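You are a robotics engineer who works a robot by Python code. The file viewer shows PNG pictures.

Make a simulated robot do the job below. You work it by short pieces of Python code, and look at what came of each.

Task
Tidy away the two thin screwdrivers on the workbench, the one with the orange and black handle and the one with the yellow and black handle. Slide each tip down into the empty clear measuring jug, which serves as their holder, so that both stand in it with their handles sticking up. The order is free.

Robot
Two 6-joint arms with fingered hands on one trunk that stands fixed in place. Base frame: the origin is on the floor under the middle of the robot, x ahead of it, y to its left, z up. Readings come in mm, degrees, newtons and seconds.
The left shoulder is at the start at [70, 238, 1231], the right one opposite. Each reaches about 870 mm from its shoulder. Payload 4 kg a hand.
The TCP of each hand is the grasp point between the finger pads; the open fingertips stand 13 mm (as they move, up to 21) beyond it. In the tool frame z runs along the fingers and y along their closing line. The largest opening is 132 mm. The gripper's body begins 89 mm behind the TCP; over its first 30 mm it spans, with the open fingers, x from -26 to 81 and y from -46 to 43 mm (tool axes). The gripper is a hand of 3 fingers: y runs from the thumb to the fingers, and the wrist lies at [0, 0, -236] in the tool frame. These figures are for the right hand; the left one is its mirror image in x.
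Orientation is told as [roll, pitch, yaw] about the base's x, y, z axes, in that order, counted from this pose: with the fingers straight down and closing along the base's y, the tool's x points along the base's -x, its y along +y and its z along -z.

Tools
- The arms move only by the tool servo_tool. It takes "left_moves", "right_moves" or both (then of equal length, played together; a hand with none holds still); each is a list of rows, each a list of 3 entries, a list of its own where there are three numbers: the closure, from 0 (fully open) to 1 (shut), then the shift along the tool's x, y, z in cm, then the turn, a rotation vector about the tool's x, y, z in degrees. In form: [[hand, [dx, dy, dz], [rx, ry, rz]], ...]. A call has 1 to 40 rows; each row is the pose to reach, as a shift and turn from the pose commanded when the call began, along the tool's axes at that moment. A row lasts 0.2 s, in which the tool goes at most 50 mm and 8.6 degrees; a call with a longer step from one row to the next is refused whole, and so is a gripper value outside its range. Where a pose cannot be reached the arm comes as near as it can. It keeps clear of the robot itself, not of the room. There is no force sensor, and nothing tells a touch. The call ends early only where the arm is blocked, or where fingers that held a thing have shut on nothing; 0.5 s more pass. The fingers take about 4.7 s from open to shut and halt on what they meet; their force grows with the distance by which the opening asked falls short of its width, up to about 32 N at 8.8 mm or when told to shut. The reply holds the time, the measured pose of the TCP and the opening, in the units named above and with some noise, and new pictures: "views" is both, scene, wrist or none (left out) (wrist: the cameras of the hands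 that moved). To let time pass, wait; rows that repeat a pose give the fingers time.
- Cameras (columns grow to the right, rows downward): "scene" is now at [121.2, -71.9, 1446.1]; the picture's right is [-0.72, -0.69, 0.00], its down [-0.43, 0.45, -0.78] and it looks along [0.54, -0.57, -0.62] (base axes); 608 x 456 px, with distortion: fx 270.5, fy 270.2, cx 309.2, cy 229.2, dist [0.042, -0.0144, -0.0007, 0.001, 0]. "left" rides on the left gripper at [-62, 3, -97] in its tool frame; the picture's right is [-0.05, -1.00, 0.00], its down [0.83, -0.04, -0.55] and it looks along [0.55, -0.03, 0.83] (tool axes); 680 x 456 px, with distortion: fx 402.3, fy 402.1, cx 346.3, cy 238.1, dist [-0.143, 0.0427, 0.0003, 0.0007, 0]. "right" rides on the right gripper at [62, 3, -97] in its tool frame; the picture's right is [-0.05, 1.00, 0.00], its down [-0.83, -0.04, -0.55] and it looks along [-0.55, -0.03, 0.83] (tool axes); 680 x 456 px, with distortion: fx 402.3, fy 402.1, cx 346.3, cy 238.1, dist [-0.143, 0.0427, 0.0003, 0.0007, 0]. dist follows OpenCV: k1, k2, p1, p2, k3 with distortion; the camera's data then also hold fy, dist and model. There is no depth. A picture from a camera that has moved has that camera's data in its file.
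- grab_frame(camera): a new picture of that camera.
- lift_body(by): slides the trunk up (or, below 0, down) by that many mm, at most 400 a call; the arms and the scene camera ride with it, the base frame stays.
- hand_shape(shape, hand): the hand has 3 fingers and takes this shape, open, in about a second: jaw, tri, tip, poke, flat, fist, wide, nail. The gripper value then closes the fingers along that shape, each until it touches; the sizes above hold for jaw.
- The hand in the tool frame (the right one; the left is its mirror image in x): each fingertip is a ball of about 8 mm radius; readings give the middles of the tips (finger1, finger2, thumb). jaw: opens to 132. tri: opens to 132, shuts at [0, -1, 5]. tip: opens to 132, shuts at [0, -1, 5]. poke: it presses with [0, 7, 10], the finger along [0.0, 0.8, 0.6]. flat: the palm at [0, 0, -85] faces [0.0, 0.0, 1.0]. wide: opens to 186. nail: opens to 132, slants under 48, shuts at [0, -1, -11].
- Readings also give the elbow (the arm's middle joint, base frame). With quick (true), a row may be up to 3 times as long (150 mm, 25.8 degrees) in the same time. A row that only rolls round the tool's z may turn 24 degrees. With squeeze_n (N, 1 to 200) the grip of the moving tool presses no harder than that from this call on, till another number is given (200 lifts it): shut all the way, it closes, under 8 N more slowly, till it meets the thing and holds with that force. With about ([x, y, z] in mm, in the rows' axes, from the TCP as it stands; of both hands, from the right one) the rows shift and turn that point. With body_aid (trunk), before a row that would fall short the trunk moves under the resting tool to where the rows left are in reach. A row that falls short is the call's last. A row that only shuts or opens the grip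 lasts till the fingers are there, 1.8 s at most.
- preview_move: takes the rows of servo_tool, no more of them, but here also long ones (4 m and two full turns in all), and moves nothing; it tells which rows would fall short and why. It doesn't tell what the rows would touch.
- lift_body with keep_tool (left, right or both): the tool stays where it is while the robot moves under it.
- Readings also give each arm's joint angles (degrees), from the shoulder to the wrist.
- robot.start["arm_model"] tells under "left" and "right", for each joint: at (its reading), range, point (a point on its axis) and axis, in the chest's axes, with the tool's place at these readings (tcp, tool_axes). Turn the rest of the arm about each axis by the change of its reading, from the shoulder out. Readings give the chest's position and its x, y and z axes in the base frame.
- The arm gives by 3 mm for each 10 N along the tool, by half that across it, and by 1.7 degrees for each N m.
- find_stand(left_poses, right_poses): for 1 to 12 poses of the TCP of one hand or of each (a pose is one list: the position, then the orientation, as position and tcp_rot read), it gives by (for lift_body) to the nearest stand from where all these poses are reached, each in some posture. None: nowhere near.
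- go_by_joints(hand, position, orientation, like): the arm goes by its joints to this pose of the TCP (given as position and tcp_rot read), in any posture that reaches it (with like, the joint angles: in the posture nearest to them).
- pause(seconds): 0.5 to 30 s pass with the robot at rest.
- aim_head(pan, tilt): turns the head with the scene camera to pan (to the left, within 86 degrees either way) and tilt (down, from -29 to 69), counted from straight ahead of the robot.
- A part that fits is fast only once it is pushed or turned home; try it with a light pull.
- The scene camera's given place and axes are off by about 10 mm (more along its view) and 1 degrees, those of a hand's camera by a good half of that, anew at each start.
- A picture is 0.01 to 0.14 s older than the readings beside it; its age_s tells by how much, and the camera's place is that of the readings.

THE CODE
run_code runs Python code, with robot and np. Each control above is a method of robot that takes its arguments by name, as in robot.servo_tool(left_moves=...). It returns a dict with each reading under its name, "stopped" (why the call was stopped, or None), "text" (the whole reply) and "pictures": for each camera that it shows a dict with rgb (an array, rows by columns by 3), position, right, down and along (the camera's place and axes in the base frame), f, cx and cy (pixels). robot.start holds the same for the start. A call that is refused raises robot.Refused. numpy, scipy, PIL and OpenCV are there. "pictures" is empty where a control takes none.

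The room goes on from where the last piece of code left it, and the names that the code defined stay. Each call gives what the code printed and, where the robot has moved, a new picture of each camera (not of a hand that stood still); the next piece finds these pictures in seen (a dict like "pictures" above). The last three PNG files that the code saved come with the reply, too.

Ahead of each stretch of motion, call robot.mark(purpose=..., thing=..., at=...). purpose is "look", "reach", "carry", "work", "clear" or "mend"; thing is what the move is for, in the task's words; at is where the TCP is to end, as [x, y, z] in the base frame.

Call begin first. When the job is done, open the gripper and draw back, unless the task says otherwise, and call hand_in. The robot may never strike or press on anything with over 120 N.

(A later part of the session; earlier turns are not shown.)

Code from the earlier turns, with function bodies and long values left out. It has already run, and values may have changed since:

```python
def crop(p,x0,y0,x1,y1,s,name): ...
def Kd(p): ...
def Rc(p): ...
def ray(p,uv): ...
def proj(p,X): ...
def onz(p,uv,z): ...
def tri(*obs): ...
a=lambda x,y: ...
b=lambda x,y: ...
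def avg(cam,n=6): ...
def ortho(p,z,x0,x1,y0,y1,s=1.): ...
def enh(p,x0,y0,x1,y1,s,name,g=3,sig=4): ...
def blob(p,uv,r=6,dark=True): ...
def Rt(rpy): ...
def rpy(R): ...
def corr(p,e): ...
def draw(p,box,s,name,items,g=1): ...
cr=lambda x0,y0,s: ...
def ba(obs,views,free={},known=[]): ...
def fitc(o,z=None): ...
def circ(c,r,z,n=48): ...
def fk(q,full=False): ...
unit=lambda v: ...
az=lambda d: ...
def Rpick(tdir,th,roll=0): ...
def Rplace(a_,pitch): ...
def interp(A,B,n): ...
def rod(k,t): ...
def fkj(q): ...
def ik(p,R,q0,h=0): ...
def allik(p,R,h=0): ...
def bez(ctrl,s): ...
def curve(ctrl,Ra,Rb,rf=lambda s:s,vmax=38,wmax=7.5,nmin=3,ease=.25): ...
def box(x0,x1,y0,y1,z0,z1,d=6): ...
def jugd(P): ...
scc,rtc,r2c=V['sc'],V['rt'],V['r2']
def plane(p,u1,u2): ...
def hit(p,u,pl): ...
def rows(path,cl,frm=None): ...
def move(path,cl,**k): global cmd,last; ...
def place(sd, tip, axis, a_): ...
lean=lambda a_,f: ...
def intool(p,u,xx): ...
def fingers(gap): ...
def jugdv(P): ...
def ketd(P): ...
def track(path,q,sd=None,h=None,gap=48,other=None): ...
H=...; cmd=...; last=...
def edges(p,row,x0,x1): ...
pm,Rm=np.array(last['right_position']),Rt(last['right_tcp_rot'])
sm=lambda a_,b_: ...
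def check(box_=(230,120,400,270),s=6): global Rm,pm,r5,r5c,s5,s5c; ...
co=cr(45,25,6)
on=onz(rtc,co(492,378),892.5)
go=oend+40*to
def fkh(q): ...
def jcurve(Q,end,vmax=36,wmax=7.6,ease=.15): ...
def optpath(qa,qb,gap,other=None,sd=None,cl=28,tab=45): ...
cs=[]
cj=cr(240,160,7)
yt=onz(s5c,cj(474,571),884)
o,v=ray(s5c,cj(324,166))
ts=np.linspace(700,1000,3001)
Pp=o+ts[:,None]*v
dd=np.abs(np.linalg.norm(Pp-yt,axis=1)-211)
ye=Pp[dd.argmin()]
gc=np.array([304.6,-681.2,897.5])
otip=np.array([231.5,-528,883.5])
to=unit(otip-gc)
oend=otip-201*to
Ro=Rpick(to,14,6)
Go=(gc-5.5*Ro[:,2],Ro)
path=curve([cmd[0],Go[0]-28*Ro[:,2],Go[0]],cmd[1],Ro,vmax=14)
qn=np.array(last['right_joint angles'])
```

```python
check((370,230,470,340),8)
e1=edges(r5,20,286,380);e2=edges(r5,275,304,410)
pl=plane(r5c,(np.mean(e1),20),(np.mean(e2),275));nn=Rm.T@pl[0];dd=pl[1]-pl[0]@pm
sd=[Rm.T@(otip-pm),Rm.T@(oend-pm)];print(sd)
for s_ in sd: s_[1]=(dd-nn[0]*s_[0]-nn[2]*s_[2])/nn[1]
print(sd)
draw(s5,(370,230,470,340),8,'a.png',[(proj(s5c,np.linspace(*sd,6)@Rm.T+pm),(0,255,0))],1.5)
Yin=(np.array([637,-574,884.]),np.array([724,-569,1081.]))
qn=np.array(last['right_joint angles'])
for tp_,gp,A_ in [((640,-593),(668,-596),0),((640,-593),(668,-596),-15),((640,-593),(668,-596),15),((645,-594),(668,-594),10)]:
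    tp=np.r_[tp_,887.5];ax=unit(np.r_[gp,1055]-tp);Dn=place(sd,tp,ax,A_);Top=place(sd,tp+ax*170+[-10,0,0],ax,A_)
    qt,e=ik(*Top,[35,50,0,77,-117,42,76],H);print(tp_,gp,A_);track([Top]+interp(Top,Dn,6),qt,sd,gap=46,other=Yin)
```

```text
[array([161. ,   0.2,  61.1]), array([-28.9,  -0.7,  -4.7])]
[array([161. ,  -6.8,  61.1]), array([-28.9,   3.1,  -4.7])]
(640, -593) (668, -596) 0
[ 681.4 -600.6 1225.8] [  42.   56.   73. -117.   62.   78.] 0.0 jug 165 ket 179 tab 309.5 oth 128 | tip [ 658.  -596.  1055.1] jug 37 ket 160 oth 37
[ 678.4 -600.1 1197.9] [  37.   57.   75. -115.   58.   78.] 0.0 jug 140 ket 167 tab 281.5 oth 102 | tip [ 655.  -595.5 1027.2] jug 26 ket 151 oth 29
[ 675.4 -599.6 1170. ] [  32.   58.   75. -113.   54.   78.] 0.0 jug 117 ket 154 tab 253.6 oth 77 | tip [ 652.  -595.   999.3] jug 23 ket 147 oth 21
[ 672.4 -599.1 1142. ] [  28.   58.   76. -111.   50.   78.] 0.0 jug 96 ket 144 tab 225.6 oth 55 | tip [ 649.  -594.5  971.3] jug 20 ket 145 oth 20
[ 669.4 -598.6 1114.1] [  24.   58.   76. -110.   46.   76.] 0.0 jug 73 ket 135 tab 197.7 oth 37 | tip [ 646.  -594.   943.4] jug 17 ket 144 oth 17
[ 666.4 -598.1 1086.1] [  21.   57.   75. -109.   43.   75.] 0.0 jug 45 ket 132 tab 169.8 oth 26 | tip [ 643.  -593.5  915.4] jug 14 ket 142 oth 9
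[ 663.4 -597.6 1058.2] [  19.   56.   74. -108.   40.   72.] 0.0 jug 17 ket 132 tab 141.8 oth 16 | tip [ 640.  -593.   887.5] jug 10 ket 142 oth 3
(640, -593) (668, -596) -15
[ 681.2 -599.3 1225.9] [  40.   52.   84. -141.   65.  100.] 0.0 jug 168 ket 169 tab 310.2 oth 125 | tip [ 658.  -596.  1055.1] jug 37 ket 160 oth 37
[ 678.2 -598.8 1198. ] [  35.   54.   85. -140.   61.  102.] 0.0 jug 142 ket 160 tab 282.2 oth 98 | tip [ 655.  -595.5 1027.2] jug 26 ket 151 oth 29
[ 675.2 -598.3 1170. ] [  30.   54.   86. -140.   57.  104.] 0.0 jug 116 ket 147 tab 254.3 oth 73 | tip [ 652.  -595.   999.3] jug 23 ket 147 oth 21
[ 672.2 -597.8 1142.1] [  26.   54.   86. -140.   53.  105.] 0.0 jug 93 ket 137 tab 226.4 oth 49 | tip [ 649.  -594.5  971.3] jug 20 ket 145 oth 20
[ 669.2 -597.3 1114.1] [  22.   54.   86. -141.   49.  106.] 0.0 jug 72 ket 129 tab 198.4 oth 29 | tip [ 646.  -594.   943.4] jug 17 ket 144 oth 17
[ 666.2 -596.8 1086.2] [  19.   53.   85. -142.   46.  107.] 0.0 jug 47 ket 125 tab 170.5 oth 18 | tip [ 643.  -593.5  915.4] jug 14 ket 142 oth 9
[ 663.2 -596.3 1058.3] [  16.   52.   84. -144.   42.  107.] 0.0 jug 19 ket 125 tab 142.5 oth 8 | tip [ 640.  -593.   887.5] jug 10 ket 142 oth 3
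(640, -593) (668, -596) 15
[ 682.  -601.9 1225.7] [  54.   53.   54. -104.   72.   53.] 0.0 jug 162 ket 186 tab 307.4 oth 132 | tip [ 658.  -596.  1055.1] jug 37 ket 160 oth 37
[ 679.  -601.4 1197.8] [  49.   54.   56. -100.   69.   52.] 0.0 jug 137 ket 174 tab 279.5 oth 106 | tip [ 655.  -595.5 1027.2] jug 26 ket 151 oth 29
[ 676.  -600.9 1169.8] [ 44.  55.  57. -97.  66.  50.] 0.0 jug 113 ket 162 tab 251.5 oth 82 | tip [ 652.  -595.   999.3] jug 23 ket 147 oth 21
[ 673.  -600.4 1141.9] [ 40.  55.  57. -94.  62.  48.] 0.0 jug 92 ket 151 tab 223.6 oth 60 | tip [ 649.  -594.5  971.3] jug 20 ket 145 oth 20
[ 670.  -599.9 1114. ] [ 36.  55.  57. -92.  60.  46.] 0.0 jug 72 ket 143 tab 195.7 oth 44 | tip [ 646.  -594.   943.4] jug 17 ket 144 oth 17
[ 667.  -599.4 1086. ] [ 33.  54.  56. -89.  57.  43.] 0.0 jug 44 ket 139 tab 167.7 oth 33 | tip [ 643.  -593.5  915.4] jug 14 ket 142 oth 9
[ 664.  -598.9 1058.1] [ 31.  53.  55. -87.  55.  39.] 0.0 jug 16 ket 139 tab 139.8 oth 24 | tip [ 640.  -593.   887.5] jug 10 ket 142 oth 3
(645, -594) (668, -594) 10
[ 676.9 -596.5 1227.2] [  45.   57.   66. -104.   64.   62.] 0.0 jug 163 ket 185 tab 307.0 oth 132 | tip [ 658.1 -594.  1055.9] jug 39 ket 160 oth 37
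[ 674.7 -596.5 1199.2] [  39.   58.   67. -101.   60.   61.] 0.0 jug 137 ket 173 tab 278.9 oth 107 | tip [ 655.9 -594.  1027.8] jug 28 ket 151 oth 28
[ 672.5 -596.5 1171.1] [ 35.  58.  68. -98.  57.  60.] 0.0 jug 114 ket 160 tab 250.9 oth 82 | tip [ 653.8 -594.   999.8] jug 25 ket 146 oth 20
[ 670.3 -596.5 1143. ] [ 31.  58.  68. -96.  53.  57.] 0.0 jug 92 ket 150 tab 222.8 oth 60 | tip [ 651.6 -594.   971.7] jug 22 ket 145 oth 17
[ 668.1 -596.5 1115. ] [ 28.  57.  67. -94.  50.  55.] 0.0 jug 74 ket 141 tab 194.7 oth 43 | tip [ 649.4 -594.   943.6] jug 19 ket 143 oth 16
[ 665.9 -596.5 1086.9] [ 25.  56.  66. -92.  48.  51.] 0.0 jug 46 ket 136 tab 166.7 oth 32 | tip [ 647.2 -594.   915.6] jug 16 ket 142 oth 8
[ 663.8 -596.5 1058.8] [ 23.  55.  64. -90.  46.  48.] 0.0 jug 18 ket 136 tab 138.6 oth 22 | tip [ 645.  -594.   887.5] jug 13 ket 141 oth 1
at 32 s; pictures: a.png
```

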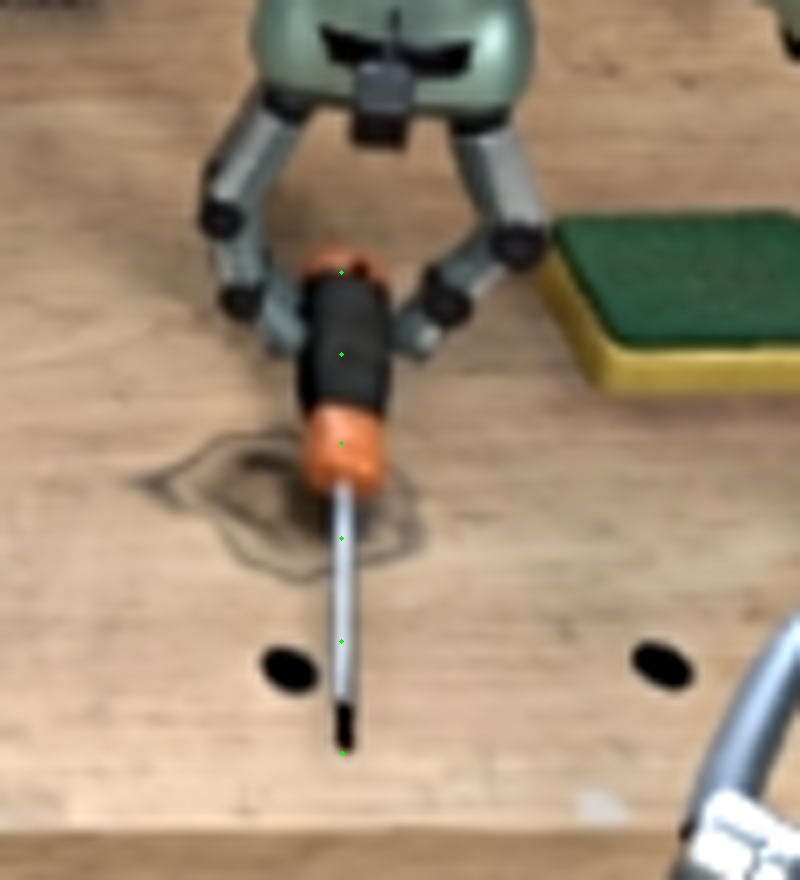

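```python
tp=np.array([642,-594,887.5]);ax=unit(np.array([667,-598,1055])-tp);Dn=place(sd,tp,ax,0);Top=place(sd,tp+ax*172+[-10,2,0],ax,0)
qa,_=ik(*cmd,qn,H);qt,_=ik(*Top,[42,56,0,73,-117,62,78],H)
Q=optpath(qa,qt,28,Yin,sd,cl=30,tab=60)
ql,_=ik(cmd[0]+[5,3,90],cmd[1],qa,H)
path=jcurve([Q[0],ql]+Q[1:],Top,vmax=38);q=track(path,qn,sd,gap=28,other=Yin);print(len(path))
print(robot.preview_move(right_moves=rows(path+[Dn],1))['text'])
```

```text
[ 304.1 -684.9  909.5] [  -0.   72.   58. -103.   95.  124.] 0.0 jug 246 ket 448 tab 10.4 oth 278 | tip [ 222.8 -534.2  889.4] jug 310 ket 505 oth 329
[ 304.7 -689.8  930.8] [ -3.  76.  59. -97.  94. 125.] 0.0 jug 247 ket 450 tab 32.1 oth 285 | tip [ 222.8 -539.8  909.1] jug 309 ket 505 oth 332
[ 321.1 -689.1  963.4] [ -5.  80.  62. -92.  93. 123.] 0.0 jug 225 ket 437 tab 65.8 oth 282 | tip [ 232.6 -543.4  937.9] jug 284 ket 488 oth 322
[ 347.3 -684.6  989.9] [ -2.  82.  64. -91.  93. 121.] 0.0 jug 199 ket 414 tab 94.2 oth 268 | tip [ 249.6 -546.4  956.9] jug 252 ket 462 oth 303
[ 376.8 -680.  1012.6] [  3.  81.  66. -93.  93. 118.] 0.0 jug 175 ket 389 tab 117.2 oth 248 | tip [ 271.4 -551.   968.2] jug 218 ket 433 oth 283
[ 407.4 -675.6 1033.9] [  8.  80.  67. -95.  92. 115.] 0.0 jug 156 ket 364 tab 137.2 oth 231 | tip [ 297.1 -556.7  975.6] jug 186 ket 404 oth 258
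[ 437.8 -671.3 1055.1] [ 14.  79.  69. -97.  91. 112.] 0.0 jug 140 ket 341 tab 157.4 oth 216 | tip [ 325.9 -562.7  981.7] jug 157 ket 375 oth 233
[ 467.9 -666.6 1077.1] [  18.   77.   70. -100.   89.  109.] 0.0 jug 124 ket 319 tab 178.7 oth 200 | tip [ 357.4 -568.7  988. ] jug 134 ket 346 oth 213
[ 497.2 -661.4 1100. ] [  23.   75.   72. -102.   87.  106.] 0.0 jug 112 ket 301 tab 201.2 oth 185 | tip [ 391.2 -574.4  995.6] jug 118 ket 319 oth 195
[ 525.6 -655.5 1123.8] [  27.   73.   73. -104.   84.  103.] 0.0 jug 111 ket 281 tab 225.0 oth 170 | tip [ 426.8 -579.6 1004.7] jug 108 ket 294 oth 178
[ 553.2 -648.7 1148.3] [  30.   71.   74. -106.   82.  100.] 0.0 jug 117 ket 264 tab 249.8 oth 157 | tip [ 464.1 -584.3 1015.6] jug 95 ket 273 oth 163
[ 579.8 -641.  1172.7] [  34.   69.   75. -108.   78.   97.] 0.0 jug 129 ket 249 tab 274.8 oth 150 | tip [ 502.5 -588.2 1028. ] jug 86 ket 255 oth 146
[ 605.4 -632.3 1195.8] [  37.   67.   75. -110.   75.   93.] 0.0 jug 147 ket 237 tab 298.8 oth 145 | tip [ 541.9 -591.3 1040.9] jug 65 ket 235 oth 125
[ 630.7 -622.6 1215.7] [  39.   64.   76. -112.   70.   89.] 0.0 jug 166 ket 224 tab 317.7 oth 143 | tip [ 582.3 -593.6 1052.8] jug 35 ket 211 oth 101
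[ 656.  -611.7 1228.5] [  40.   61.   75. -114.   66.   84.] 0.0 jug 182 ket 209 tab 318.4 oth 140 | tip [ 623.2 -595.2 1060.1] jug 30 ket 186 oth 68
[ 672.1 -604.4 1230. ] [  41.   58.   75. -115.   62.   80.] 0.0 jug 172 ket 194 tab 313.3 oth 135 | tip [ 648.7 -595.9 1059.4] jug 38 ket 169 oth 46
[ 677.8 -601.7 1228.6] [  41.   58.   74. -115.   61.   79.] 0.0 jug 167 ket 188 tab 310.0 oth 131 | tip [ 657.4 -596.1 1057.6] jug 39 ket 163 oth 39
17
every row is in reach
right fingertips at the last pose, as now bent (base frame): [[662.0, -577.0, 1047.0], [673.0, -579.0, 1068.0], [665.0, -622.0, 1055.0]]
at 32 s; pictures: scene
```

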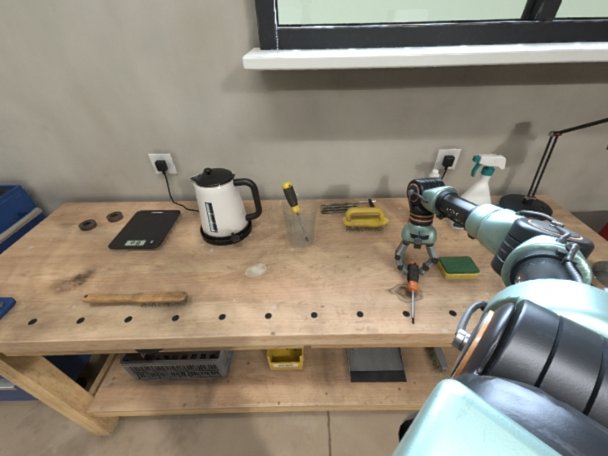

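```python
ql,e=ik(cmd[0]+[25,8,55],cmd[1],qa,H);print(ql,e)
path=jcurve([Q[0],ql]+Q[1:],Top,vmax=38);q=track(path,qn,sd,gap=28,other=Yin)
pv=robot.preview_move(right_moves=rows(path+[Dn],1))['text'];assert 'every row' in pv and e<1,pv
assert min(jugdv((R@sd[0]+p)[None])[0] for p,R in path)>26
robot.mark(purpose='carry',thing='screwdriver with the orange and black handle',at=Dn[0].round().tolist())
move(path,1);check()
```

```text
[   7.4   72.1    0.    60.5 -105.5  102.6  127.6] 0.0006702563849160936
[ 309.3 -681.3  909. ] [   2.   70.   58. -105.   96.  124.] 0.0 jug 240 ket 442 tab 10.0 oth 272 | tip [ 227.4 -530.9  889.6] jug 303 ket 499 oth 323
[ 321.1 -679.6  927.3] [   4.   71.   59. -105.   98.  124.] 0.0 jug 230 ket 431 tab 28.6 oth 265 | tip [ 236.6 -530.8  906.6] jug 290 ket 486 oth 313
[ 343.7 -678.1  955.6] [   7.   72.   61. -104.   99.  123.] 0.0 jug 203 ket 411 tab 58.3 oth 256 | tip [ 252.1 -534.5  929.4] jug 262 ket 463 oth 295
[ 369.5 -676.7  982.1] [  10.   73.   62. -104.   99.  120.] 0.0 jug 177 ket 390 tab 86.8 oth 244 | tip [ 270.1 -540.4  946.7] jug 230 ket 438 oth 278
[ 396.8 -674.8 1007.1] [  14.   74.   64. -104.   98.  117.] 0.0 jug 155 ket 369 tab 111.5 oth 227 | tip [ 291.1 -547.1  959.7] jug 198 ket 413 oth 263
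[ 424.6 -672.2 1031.3] [  17.   74.   66. -104.   96.  114.] 0.0 jug 139 ket 347 tab 134.5 oth 214 | tip [ 315.  -554.2  970. ] jug 169 ket 386 oth 241
[ 452.5 -668.9 1055.3] [  20.   74.   68. -105.   94.  112.] 0.0 jug 126 ket 326 tab 157.6 oth 202 | tip [ 341.8 -561.1  979.1] jug 143 ket 360 oth 220
[ 479.9 -664.8 1079.2] [  24.   73.   70. -105.   92.  109.] 0.0 jug 115 ket 308 tab 180.9 oth 190 | tip [ 370.9 -567.7  987.7] jug 123 ket 335 oth 203
[ 506.7 -660.  1103.3] [  27.   72.   71. -106.   89.  106.] 0.0 jug 107 ket 292 tab 204.6 oth 177 | tip [ 402.2 -573.8  996.8] jug 112 ket 310 oth 188
[ 532.8 -654.3 1127.5] [  30.   71.   72. -107.   86.  103.] 0.0 jug 110 ket 275 tab 228.8 oth 165 | tip [ 435.4 -579.3 1006.8] jug 104 ket 288 oth 174
[ 558.3 -647.7 1151.7] [  32.   70.   74. -108.   82.  100.] 0.0 jug 117 ket 260 tab 253.3 oth 154 | tip [ 470.3 -584.1 1017.9] jug 93 ket 270 oth 160
[ 583.  -640.2 1175.3] [  35.   68.   74. -110.   79.   97.] 0.0 jug 131 ket 247 tab 277.5 oth 149 | tip [ 506.7 -588.1 1029.8] jug 86 ket 253 oth 143
[ 607.3 -631.7 1197.5] [  37.   66.   75. -111.   75.   93.] 0.0 jug 148 ket 236 tab 300.5 oth 145 | tip [ 544.5 -591.3 1042.2] jug 63 ket 233 oth 124
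[ 631.6 -622.2 1216.5] [  39.   64.   75. -112.   70.   89.] 0.0 jug 167 ket 224 tab 318.2 oth 143 | tip [ 583.7 -593.6 1053.4] jug 34 ket 210 oth 100
[ 656.3 -611.5 1228.7] [  40.   61.   75. -114.   65.   84.] 0.0 jug 182 ket 209 tab 318.4 oth 140 | tip [ 623.7 -595.2 1060.2] jug 30 ket 186 oth 68
[ 672.2 -604.3 1229.9] [  41.   58.   75. -115.   62.   80.] 0.0 jug 172 ket 194 tab 313.3 oth 135 | tip [ 648.8 -595.9 1059.4] jug 38 ket 169 oth 46
[ 677.8 -601.7 1228.6] [  41.   58.   74. -115.   61.   79.] 0.0 jug 167 ket 188 tab 310.0 oth 131 | tip [ 657.4 -596.1 1057.6] jug 39 ket 163 oth 39
stopped None | t 35.7 [677.1, -602.0, 1227.5] [8.6, -62.0, -9.0] aim [ 677.8 -601.7 1228.6] [  8.6 -62.1  -9. ] 
gap 26.6 [[12.3, 22.0, 5.7], [-12.6, 22.3, 4.1], [-0.2, -21.3, 3.6]] [39.9, 58.6, 0.0, 75.7, -114.5, 60.7, 79.8] [4.9, -2.7, 1299.8]
at 36 s; pictures: scene, right, a.png
```

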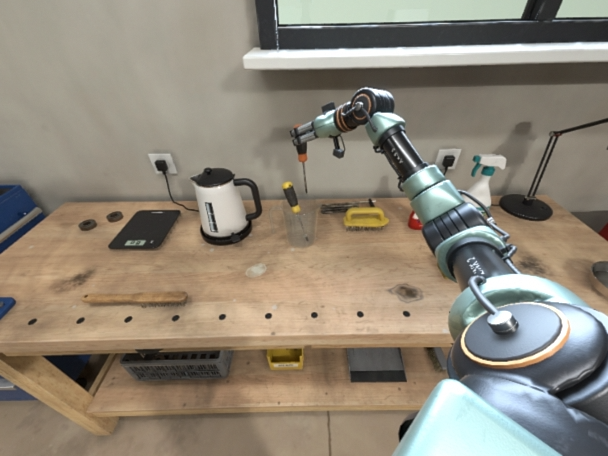

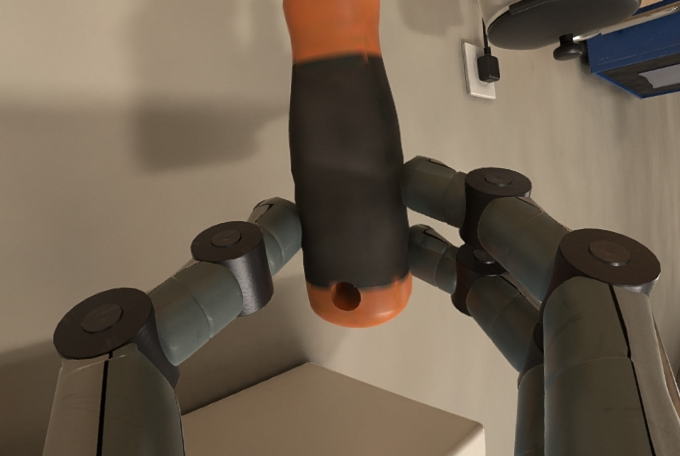

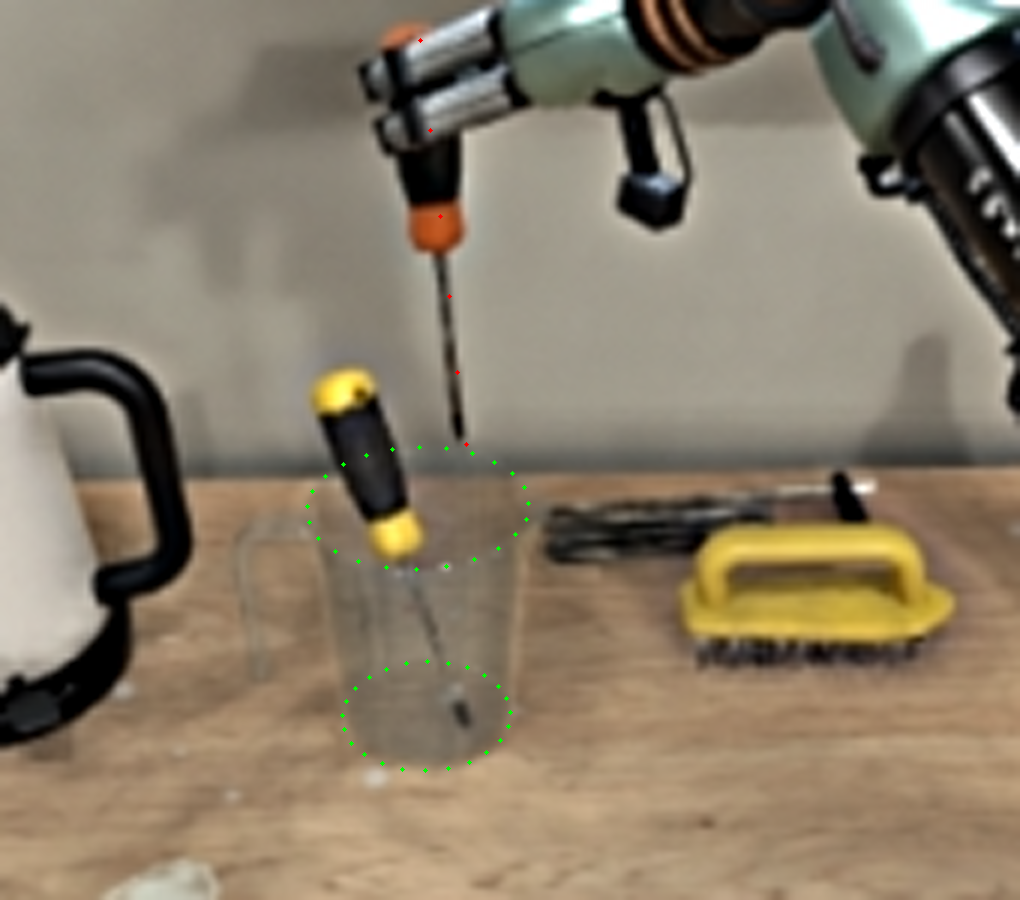

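```python
Dn=(Dn[0]+[-1.5,-1.5,-1],Dn[1])
path=curve([cmd[0],Dn[0]],cmd[1],Dn[1],vmax=22,ease=.3)
move(path,1);check((240,160,380,270),7)
```

```text
stopped None | t 38.3 [660.5, -600.8, 1058.0] [8.7, -62.1, -9.1] aim [ 660.9 -601.2 1057.6] [  8.6 -62.1  -9. ] 
gap 26.6 [[12.3, 22.0, 5.7], [-12.6, 22.3, 4.1], [-0.2, -21.3, 3.6]] [16.1, 57.6, 0.0, 74.9, -105.1, 37.4, 72.1] [4.6, -2.7, 1299.9]
at 38 s; pictures: scene, right, a.png
```

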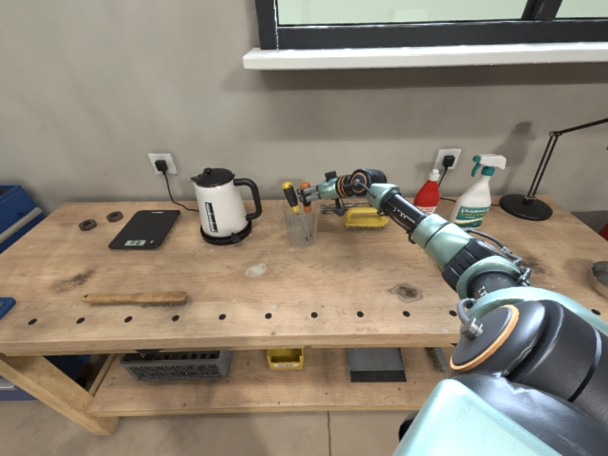

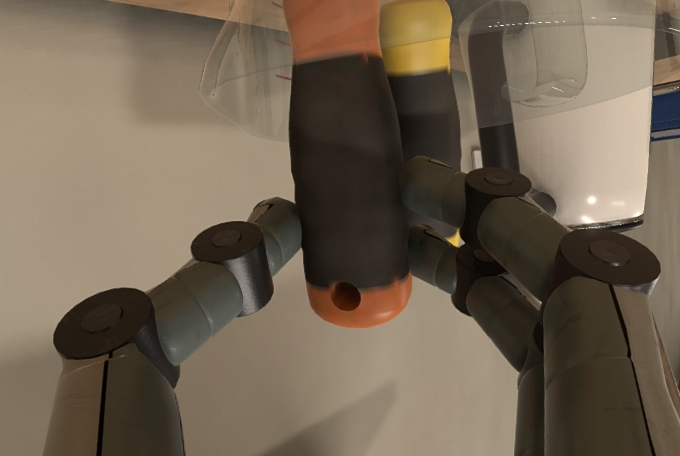

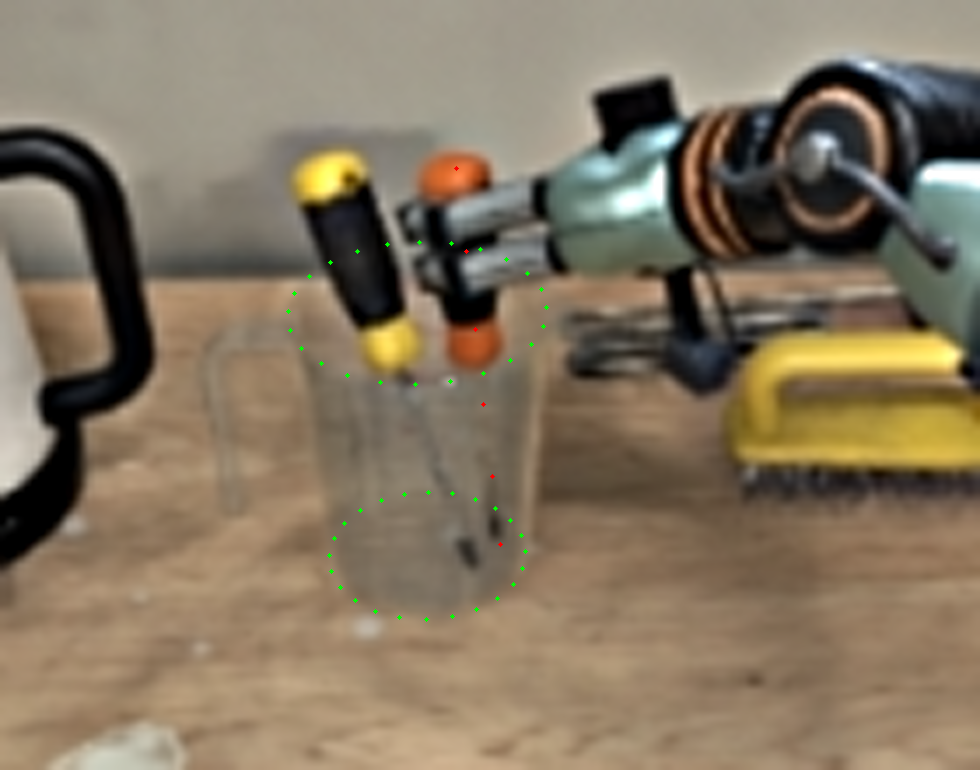

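```python
End=(np.array([560,-600,1150.]),Rplace(0,48))
robot.mark(purpose='clear',thing='screwdriver with the orange and black handle',at=End[0].tolist())
move([cmd],.6);check((240,160,380,270),7)
path=curve([cmd[0],cmd[0]+[-30,0,35],End[0]],cmd[1],End[1],vmax=28)
track(path,np.array(last['right_joint angles']),gap=55,other=Yin)
print(robot.preview_move(right_moves=rows(path,.6))['text'])
```

```text
stopped None | t 39.5 [660.3, -600.8, 1057.8] [8.7, -62.0, -9.1] aim [ 660.9 -601.2 1057.6] [  8.6 -62.1  -9. ] 
gap 52.0 [[12.0, 34.2, 5.6], [-11.9, 34.2, 4.8], [-0.7, -35.7, 4.5]] [16.1, 57.6, 0.0, 74.9, -105.1, 37.5, 72.2] [4.5, -2.6, 1299.8]
[ 656.  -601.2 1063.1] [  17.   58.   75. -106.   40.   73.] 0.0 jug 23 ket 139 tab 147.9 oth 25
[ 640.6 -601.1 1079.2] [  16.   62.   78. -107.   45.   78.] 0.0 jug 39 ket 153 tab 173.2 oth 44
[ 621.9 -600.9 1097. ] [  14.   68.   82. -105.   49.   82.] 0.0 jug 50 ket 172 tab 196.9 oth 68
[ 602.6 -600.6 1114.3] [  12.   74.   85. -101.   52.   85.] 0.0 jug 67 ket 193 tab 213.9 oth 92
[ 582.9 -600.4 1131.2] [  4.  86.  87. -92.  48.  87.] 0.0 jug 88 ket 215 tab 230.6 oth 117
[ 565.7 -600.1 1145.3] [  19.   74.   88. -104.   67.   88.] 13.7 jug 107 ket 234 tab 244.7 oth 138
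[ 560. -600. 1150.] [ -7. 102.  88. -76.  42.  87.] 19.0 jug 114 ket 241 tab 249.3 oth 145
right hand would fall short: row 6, 7 (row 6: the arm can't take that pose from this posture; short by 23.0 mm and 3.0 degrees; the last pose is in reach with the trunk moved by -100.0 mm; with body_aid the robot looks for a place from which the rows are in reach)
right fingertips at the last pose, as now bent (base frame): [[555.0, -566.0, 1137.0], [572.0, -566.0, 1154.0], [563.0, -635.0, 1147.0]]
at 40 s; pictures: scene, right, a.png
```

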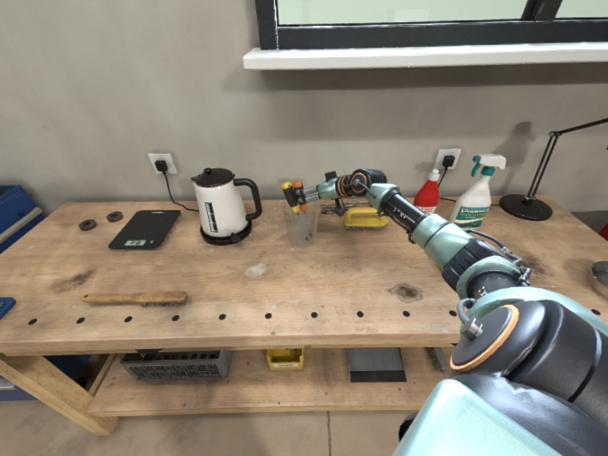

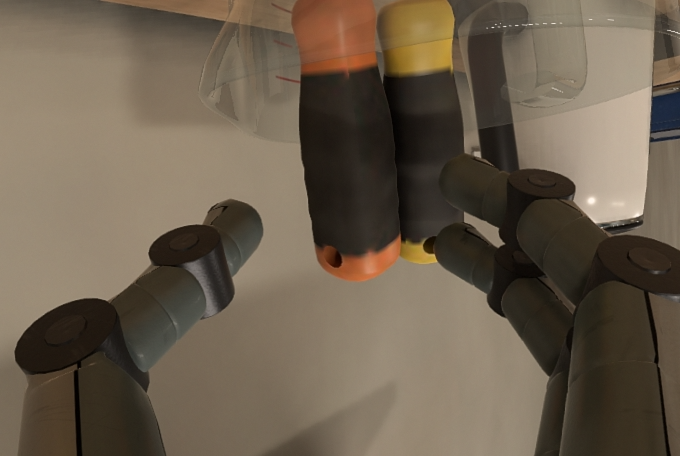

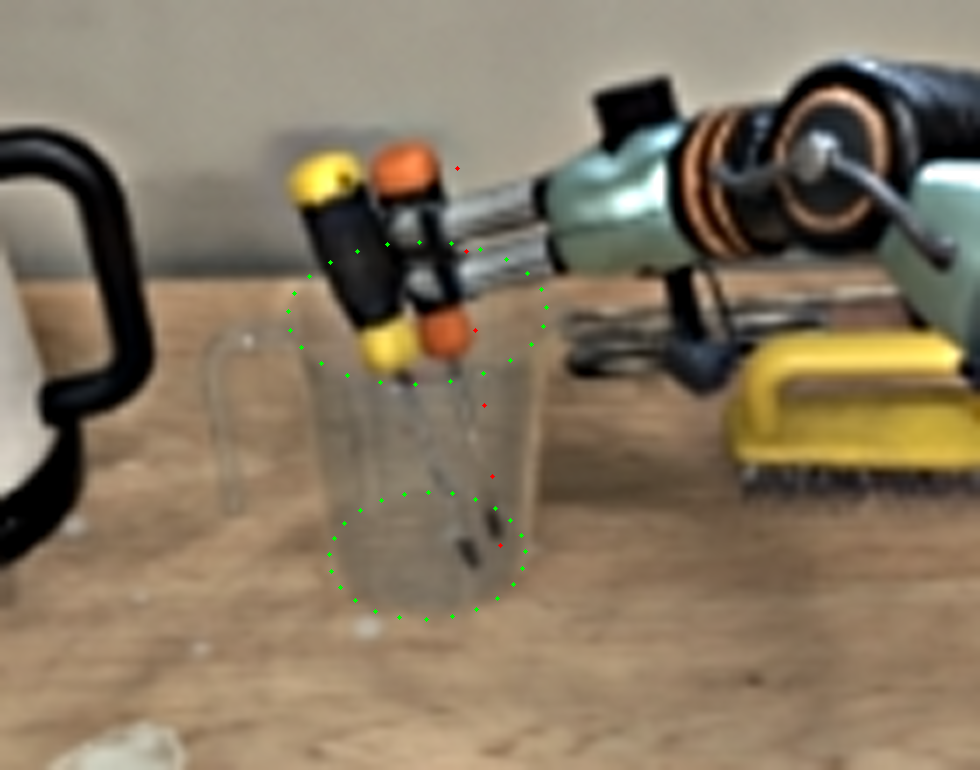

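```python
End=(np.array([560,-575,1165.]),Rplace(0,64))
path=curve([cmd[0],cmd[0]+[-35,0,40],End[0]],cmd[1],End[1],vmax=20)
track(path,np.array(last['right_joint angles']),gap=70,other=Yin)
pv=robot.preview_move(right_moves=rows(path,.6))['text'];assert 'every row' in pv,pv
robot.mark(purpose='clear',thing='screwdriver with the orange and black handle',at=End[0].tolist())
move(path,np.linspace(.6,0,len(path)));check((240,160,380,270),7)
enh(s5,260,165,350,260,9,'a.png',1.5);
```

```text
[ 658.7 -601.1 1060. ] [  18.   57.   74. -106.   40.   72.] 0.0 jug 23 ket 133 tab 143.8 oth 23
[ 652.2 -600.8 1067.4] [  18.   58.   75. -108.   44.   75.] 0.0 jug 30 ket 139 tab 158.1 oth 31
[ 641.1 -599.5 1079.6] [  20.   60.   77. -110.   52.   78.] 0.0 jug 40 ket 149 tab 180.4 oth 45
[ 628.9 -597.2 1092.9] [  23.   62.   79. -112.   60.   81.] 0.0 jug 48 ket 161 tab 193.5 oth 60
[ 616.7 -594.2 1106. ] [  26.   62.   80. -114.   68.   82.] 0.0 jug 59 ket 173 tab 206.6 oth 76
[ 604.5 -590.8 1118.9] [  29.   62.   81. -115.   75.   83.] 0.0 jug 72 ket 186 tab 219.6 oth 93
[ 592.2 -586.9 1131.7] [  32.   62.   81. -117.   83.   83.] 0.0 jug 87 ket 200 tab 232.5 oth 110
[ 580.  -582.6 1144.4] [  36.   61.   82. -119.   90.   83.] 0.0 jug 102 ket 214 tab 245.4 oth 127
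[ 568.9 -578.5 1155.9] [  39.   60.   82. -121.   97.   83.] 0.0 jug 117 ket 228 tab 257.0 oth 143
[ 562.2 -575.9 1162.7] [  41.   59.   82. -122.  101.   83.] 0.0 jug 126 ket 236 tab 264.0 oth 152
[ 560. -575. 1165.] [  42.   59.   82. -123.  102.   83.] 0.0 jug 129 ket 238 tab 266.3 oth 155
stopped None | t 42.3 [559.6, -574.6, 1164.8] [0.0, -26.2, -0.2] aim [ 560. -575. 1165.] [ -0. -26.   0.] 
gap 131.8 [[12.1, 74.0, 6.1], [-12.2, 75.2, 5.3], [-0.2, -75.5, 3.6]] [40.9, 60.4, 0.0, 83.6, -121.0, 101.3, 84.4] [4.6, -2.6, 1299.8]
at 42 s; pictures: scene, right, a.png
```

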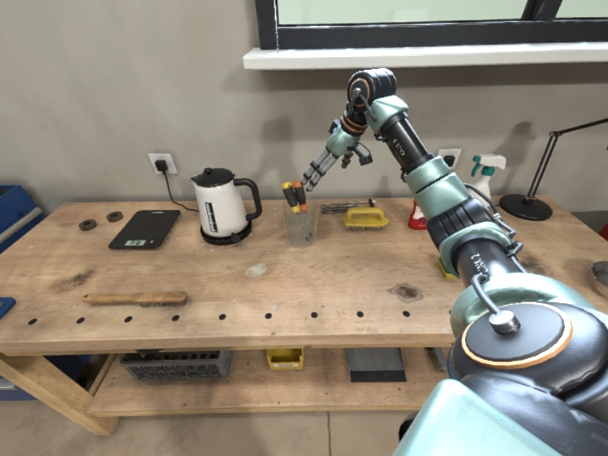

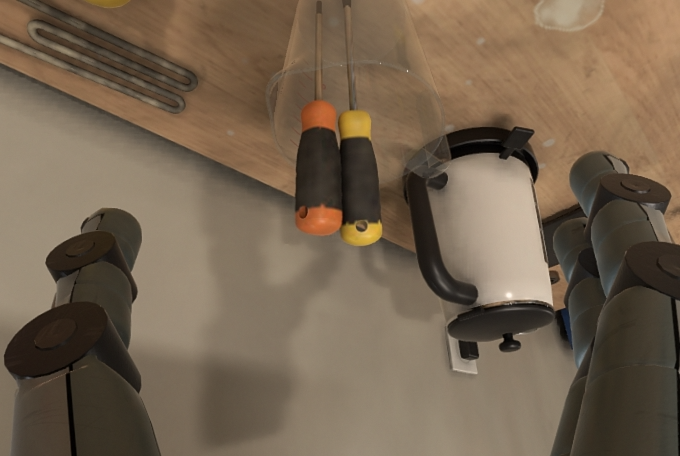

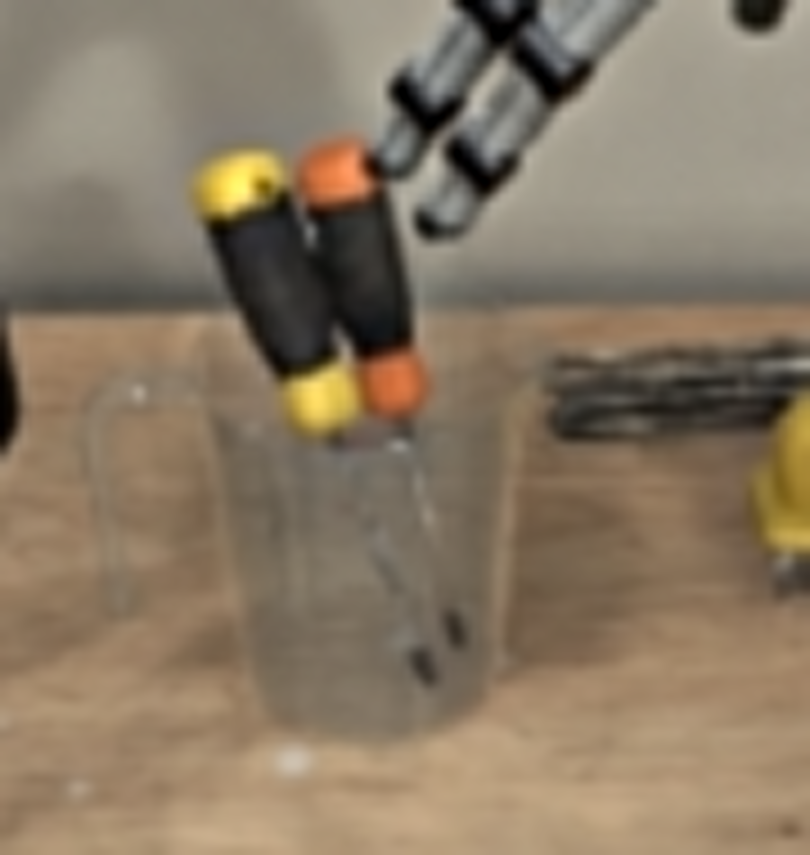

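Request:
hand_in()

```text
Handed in.
```

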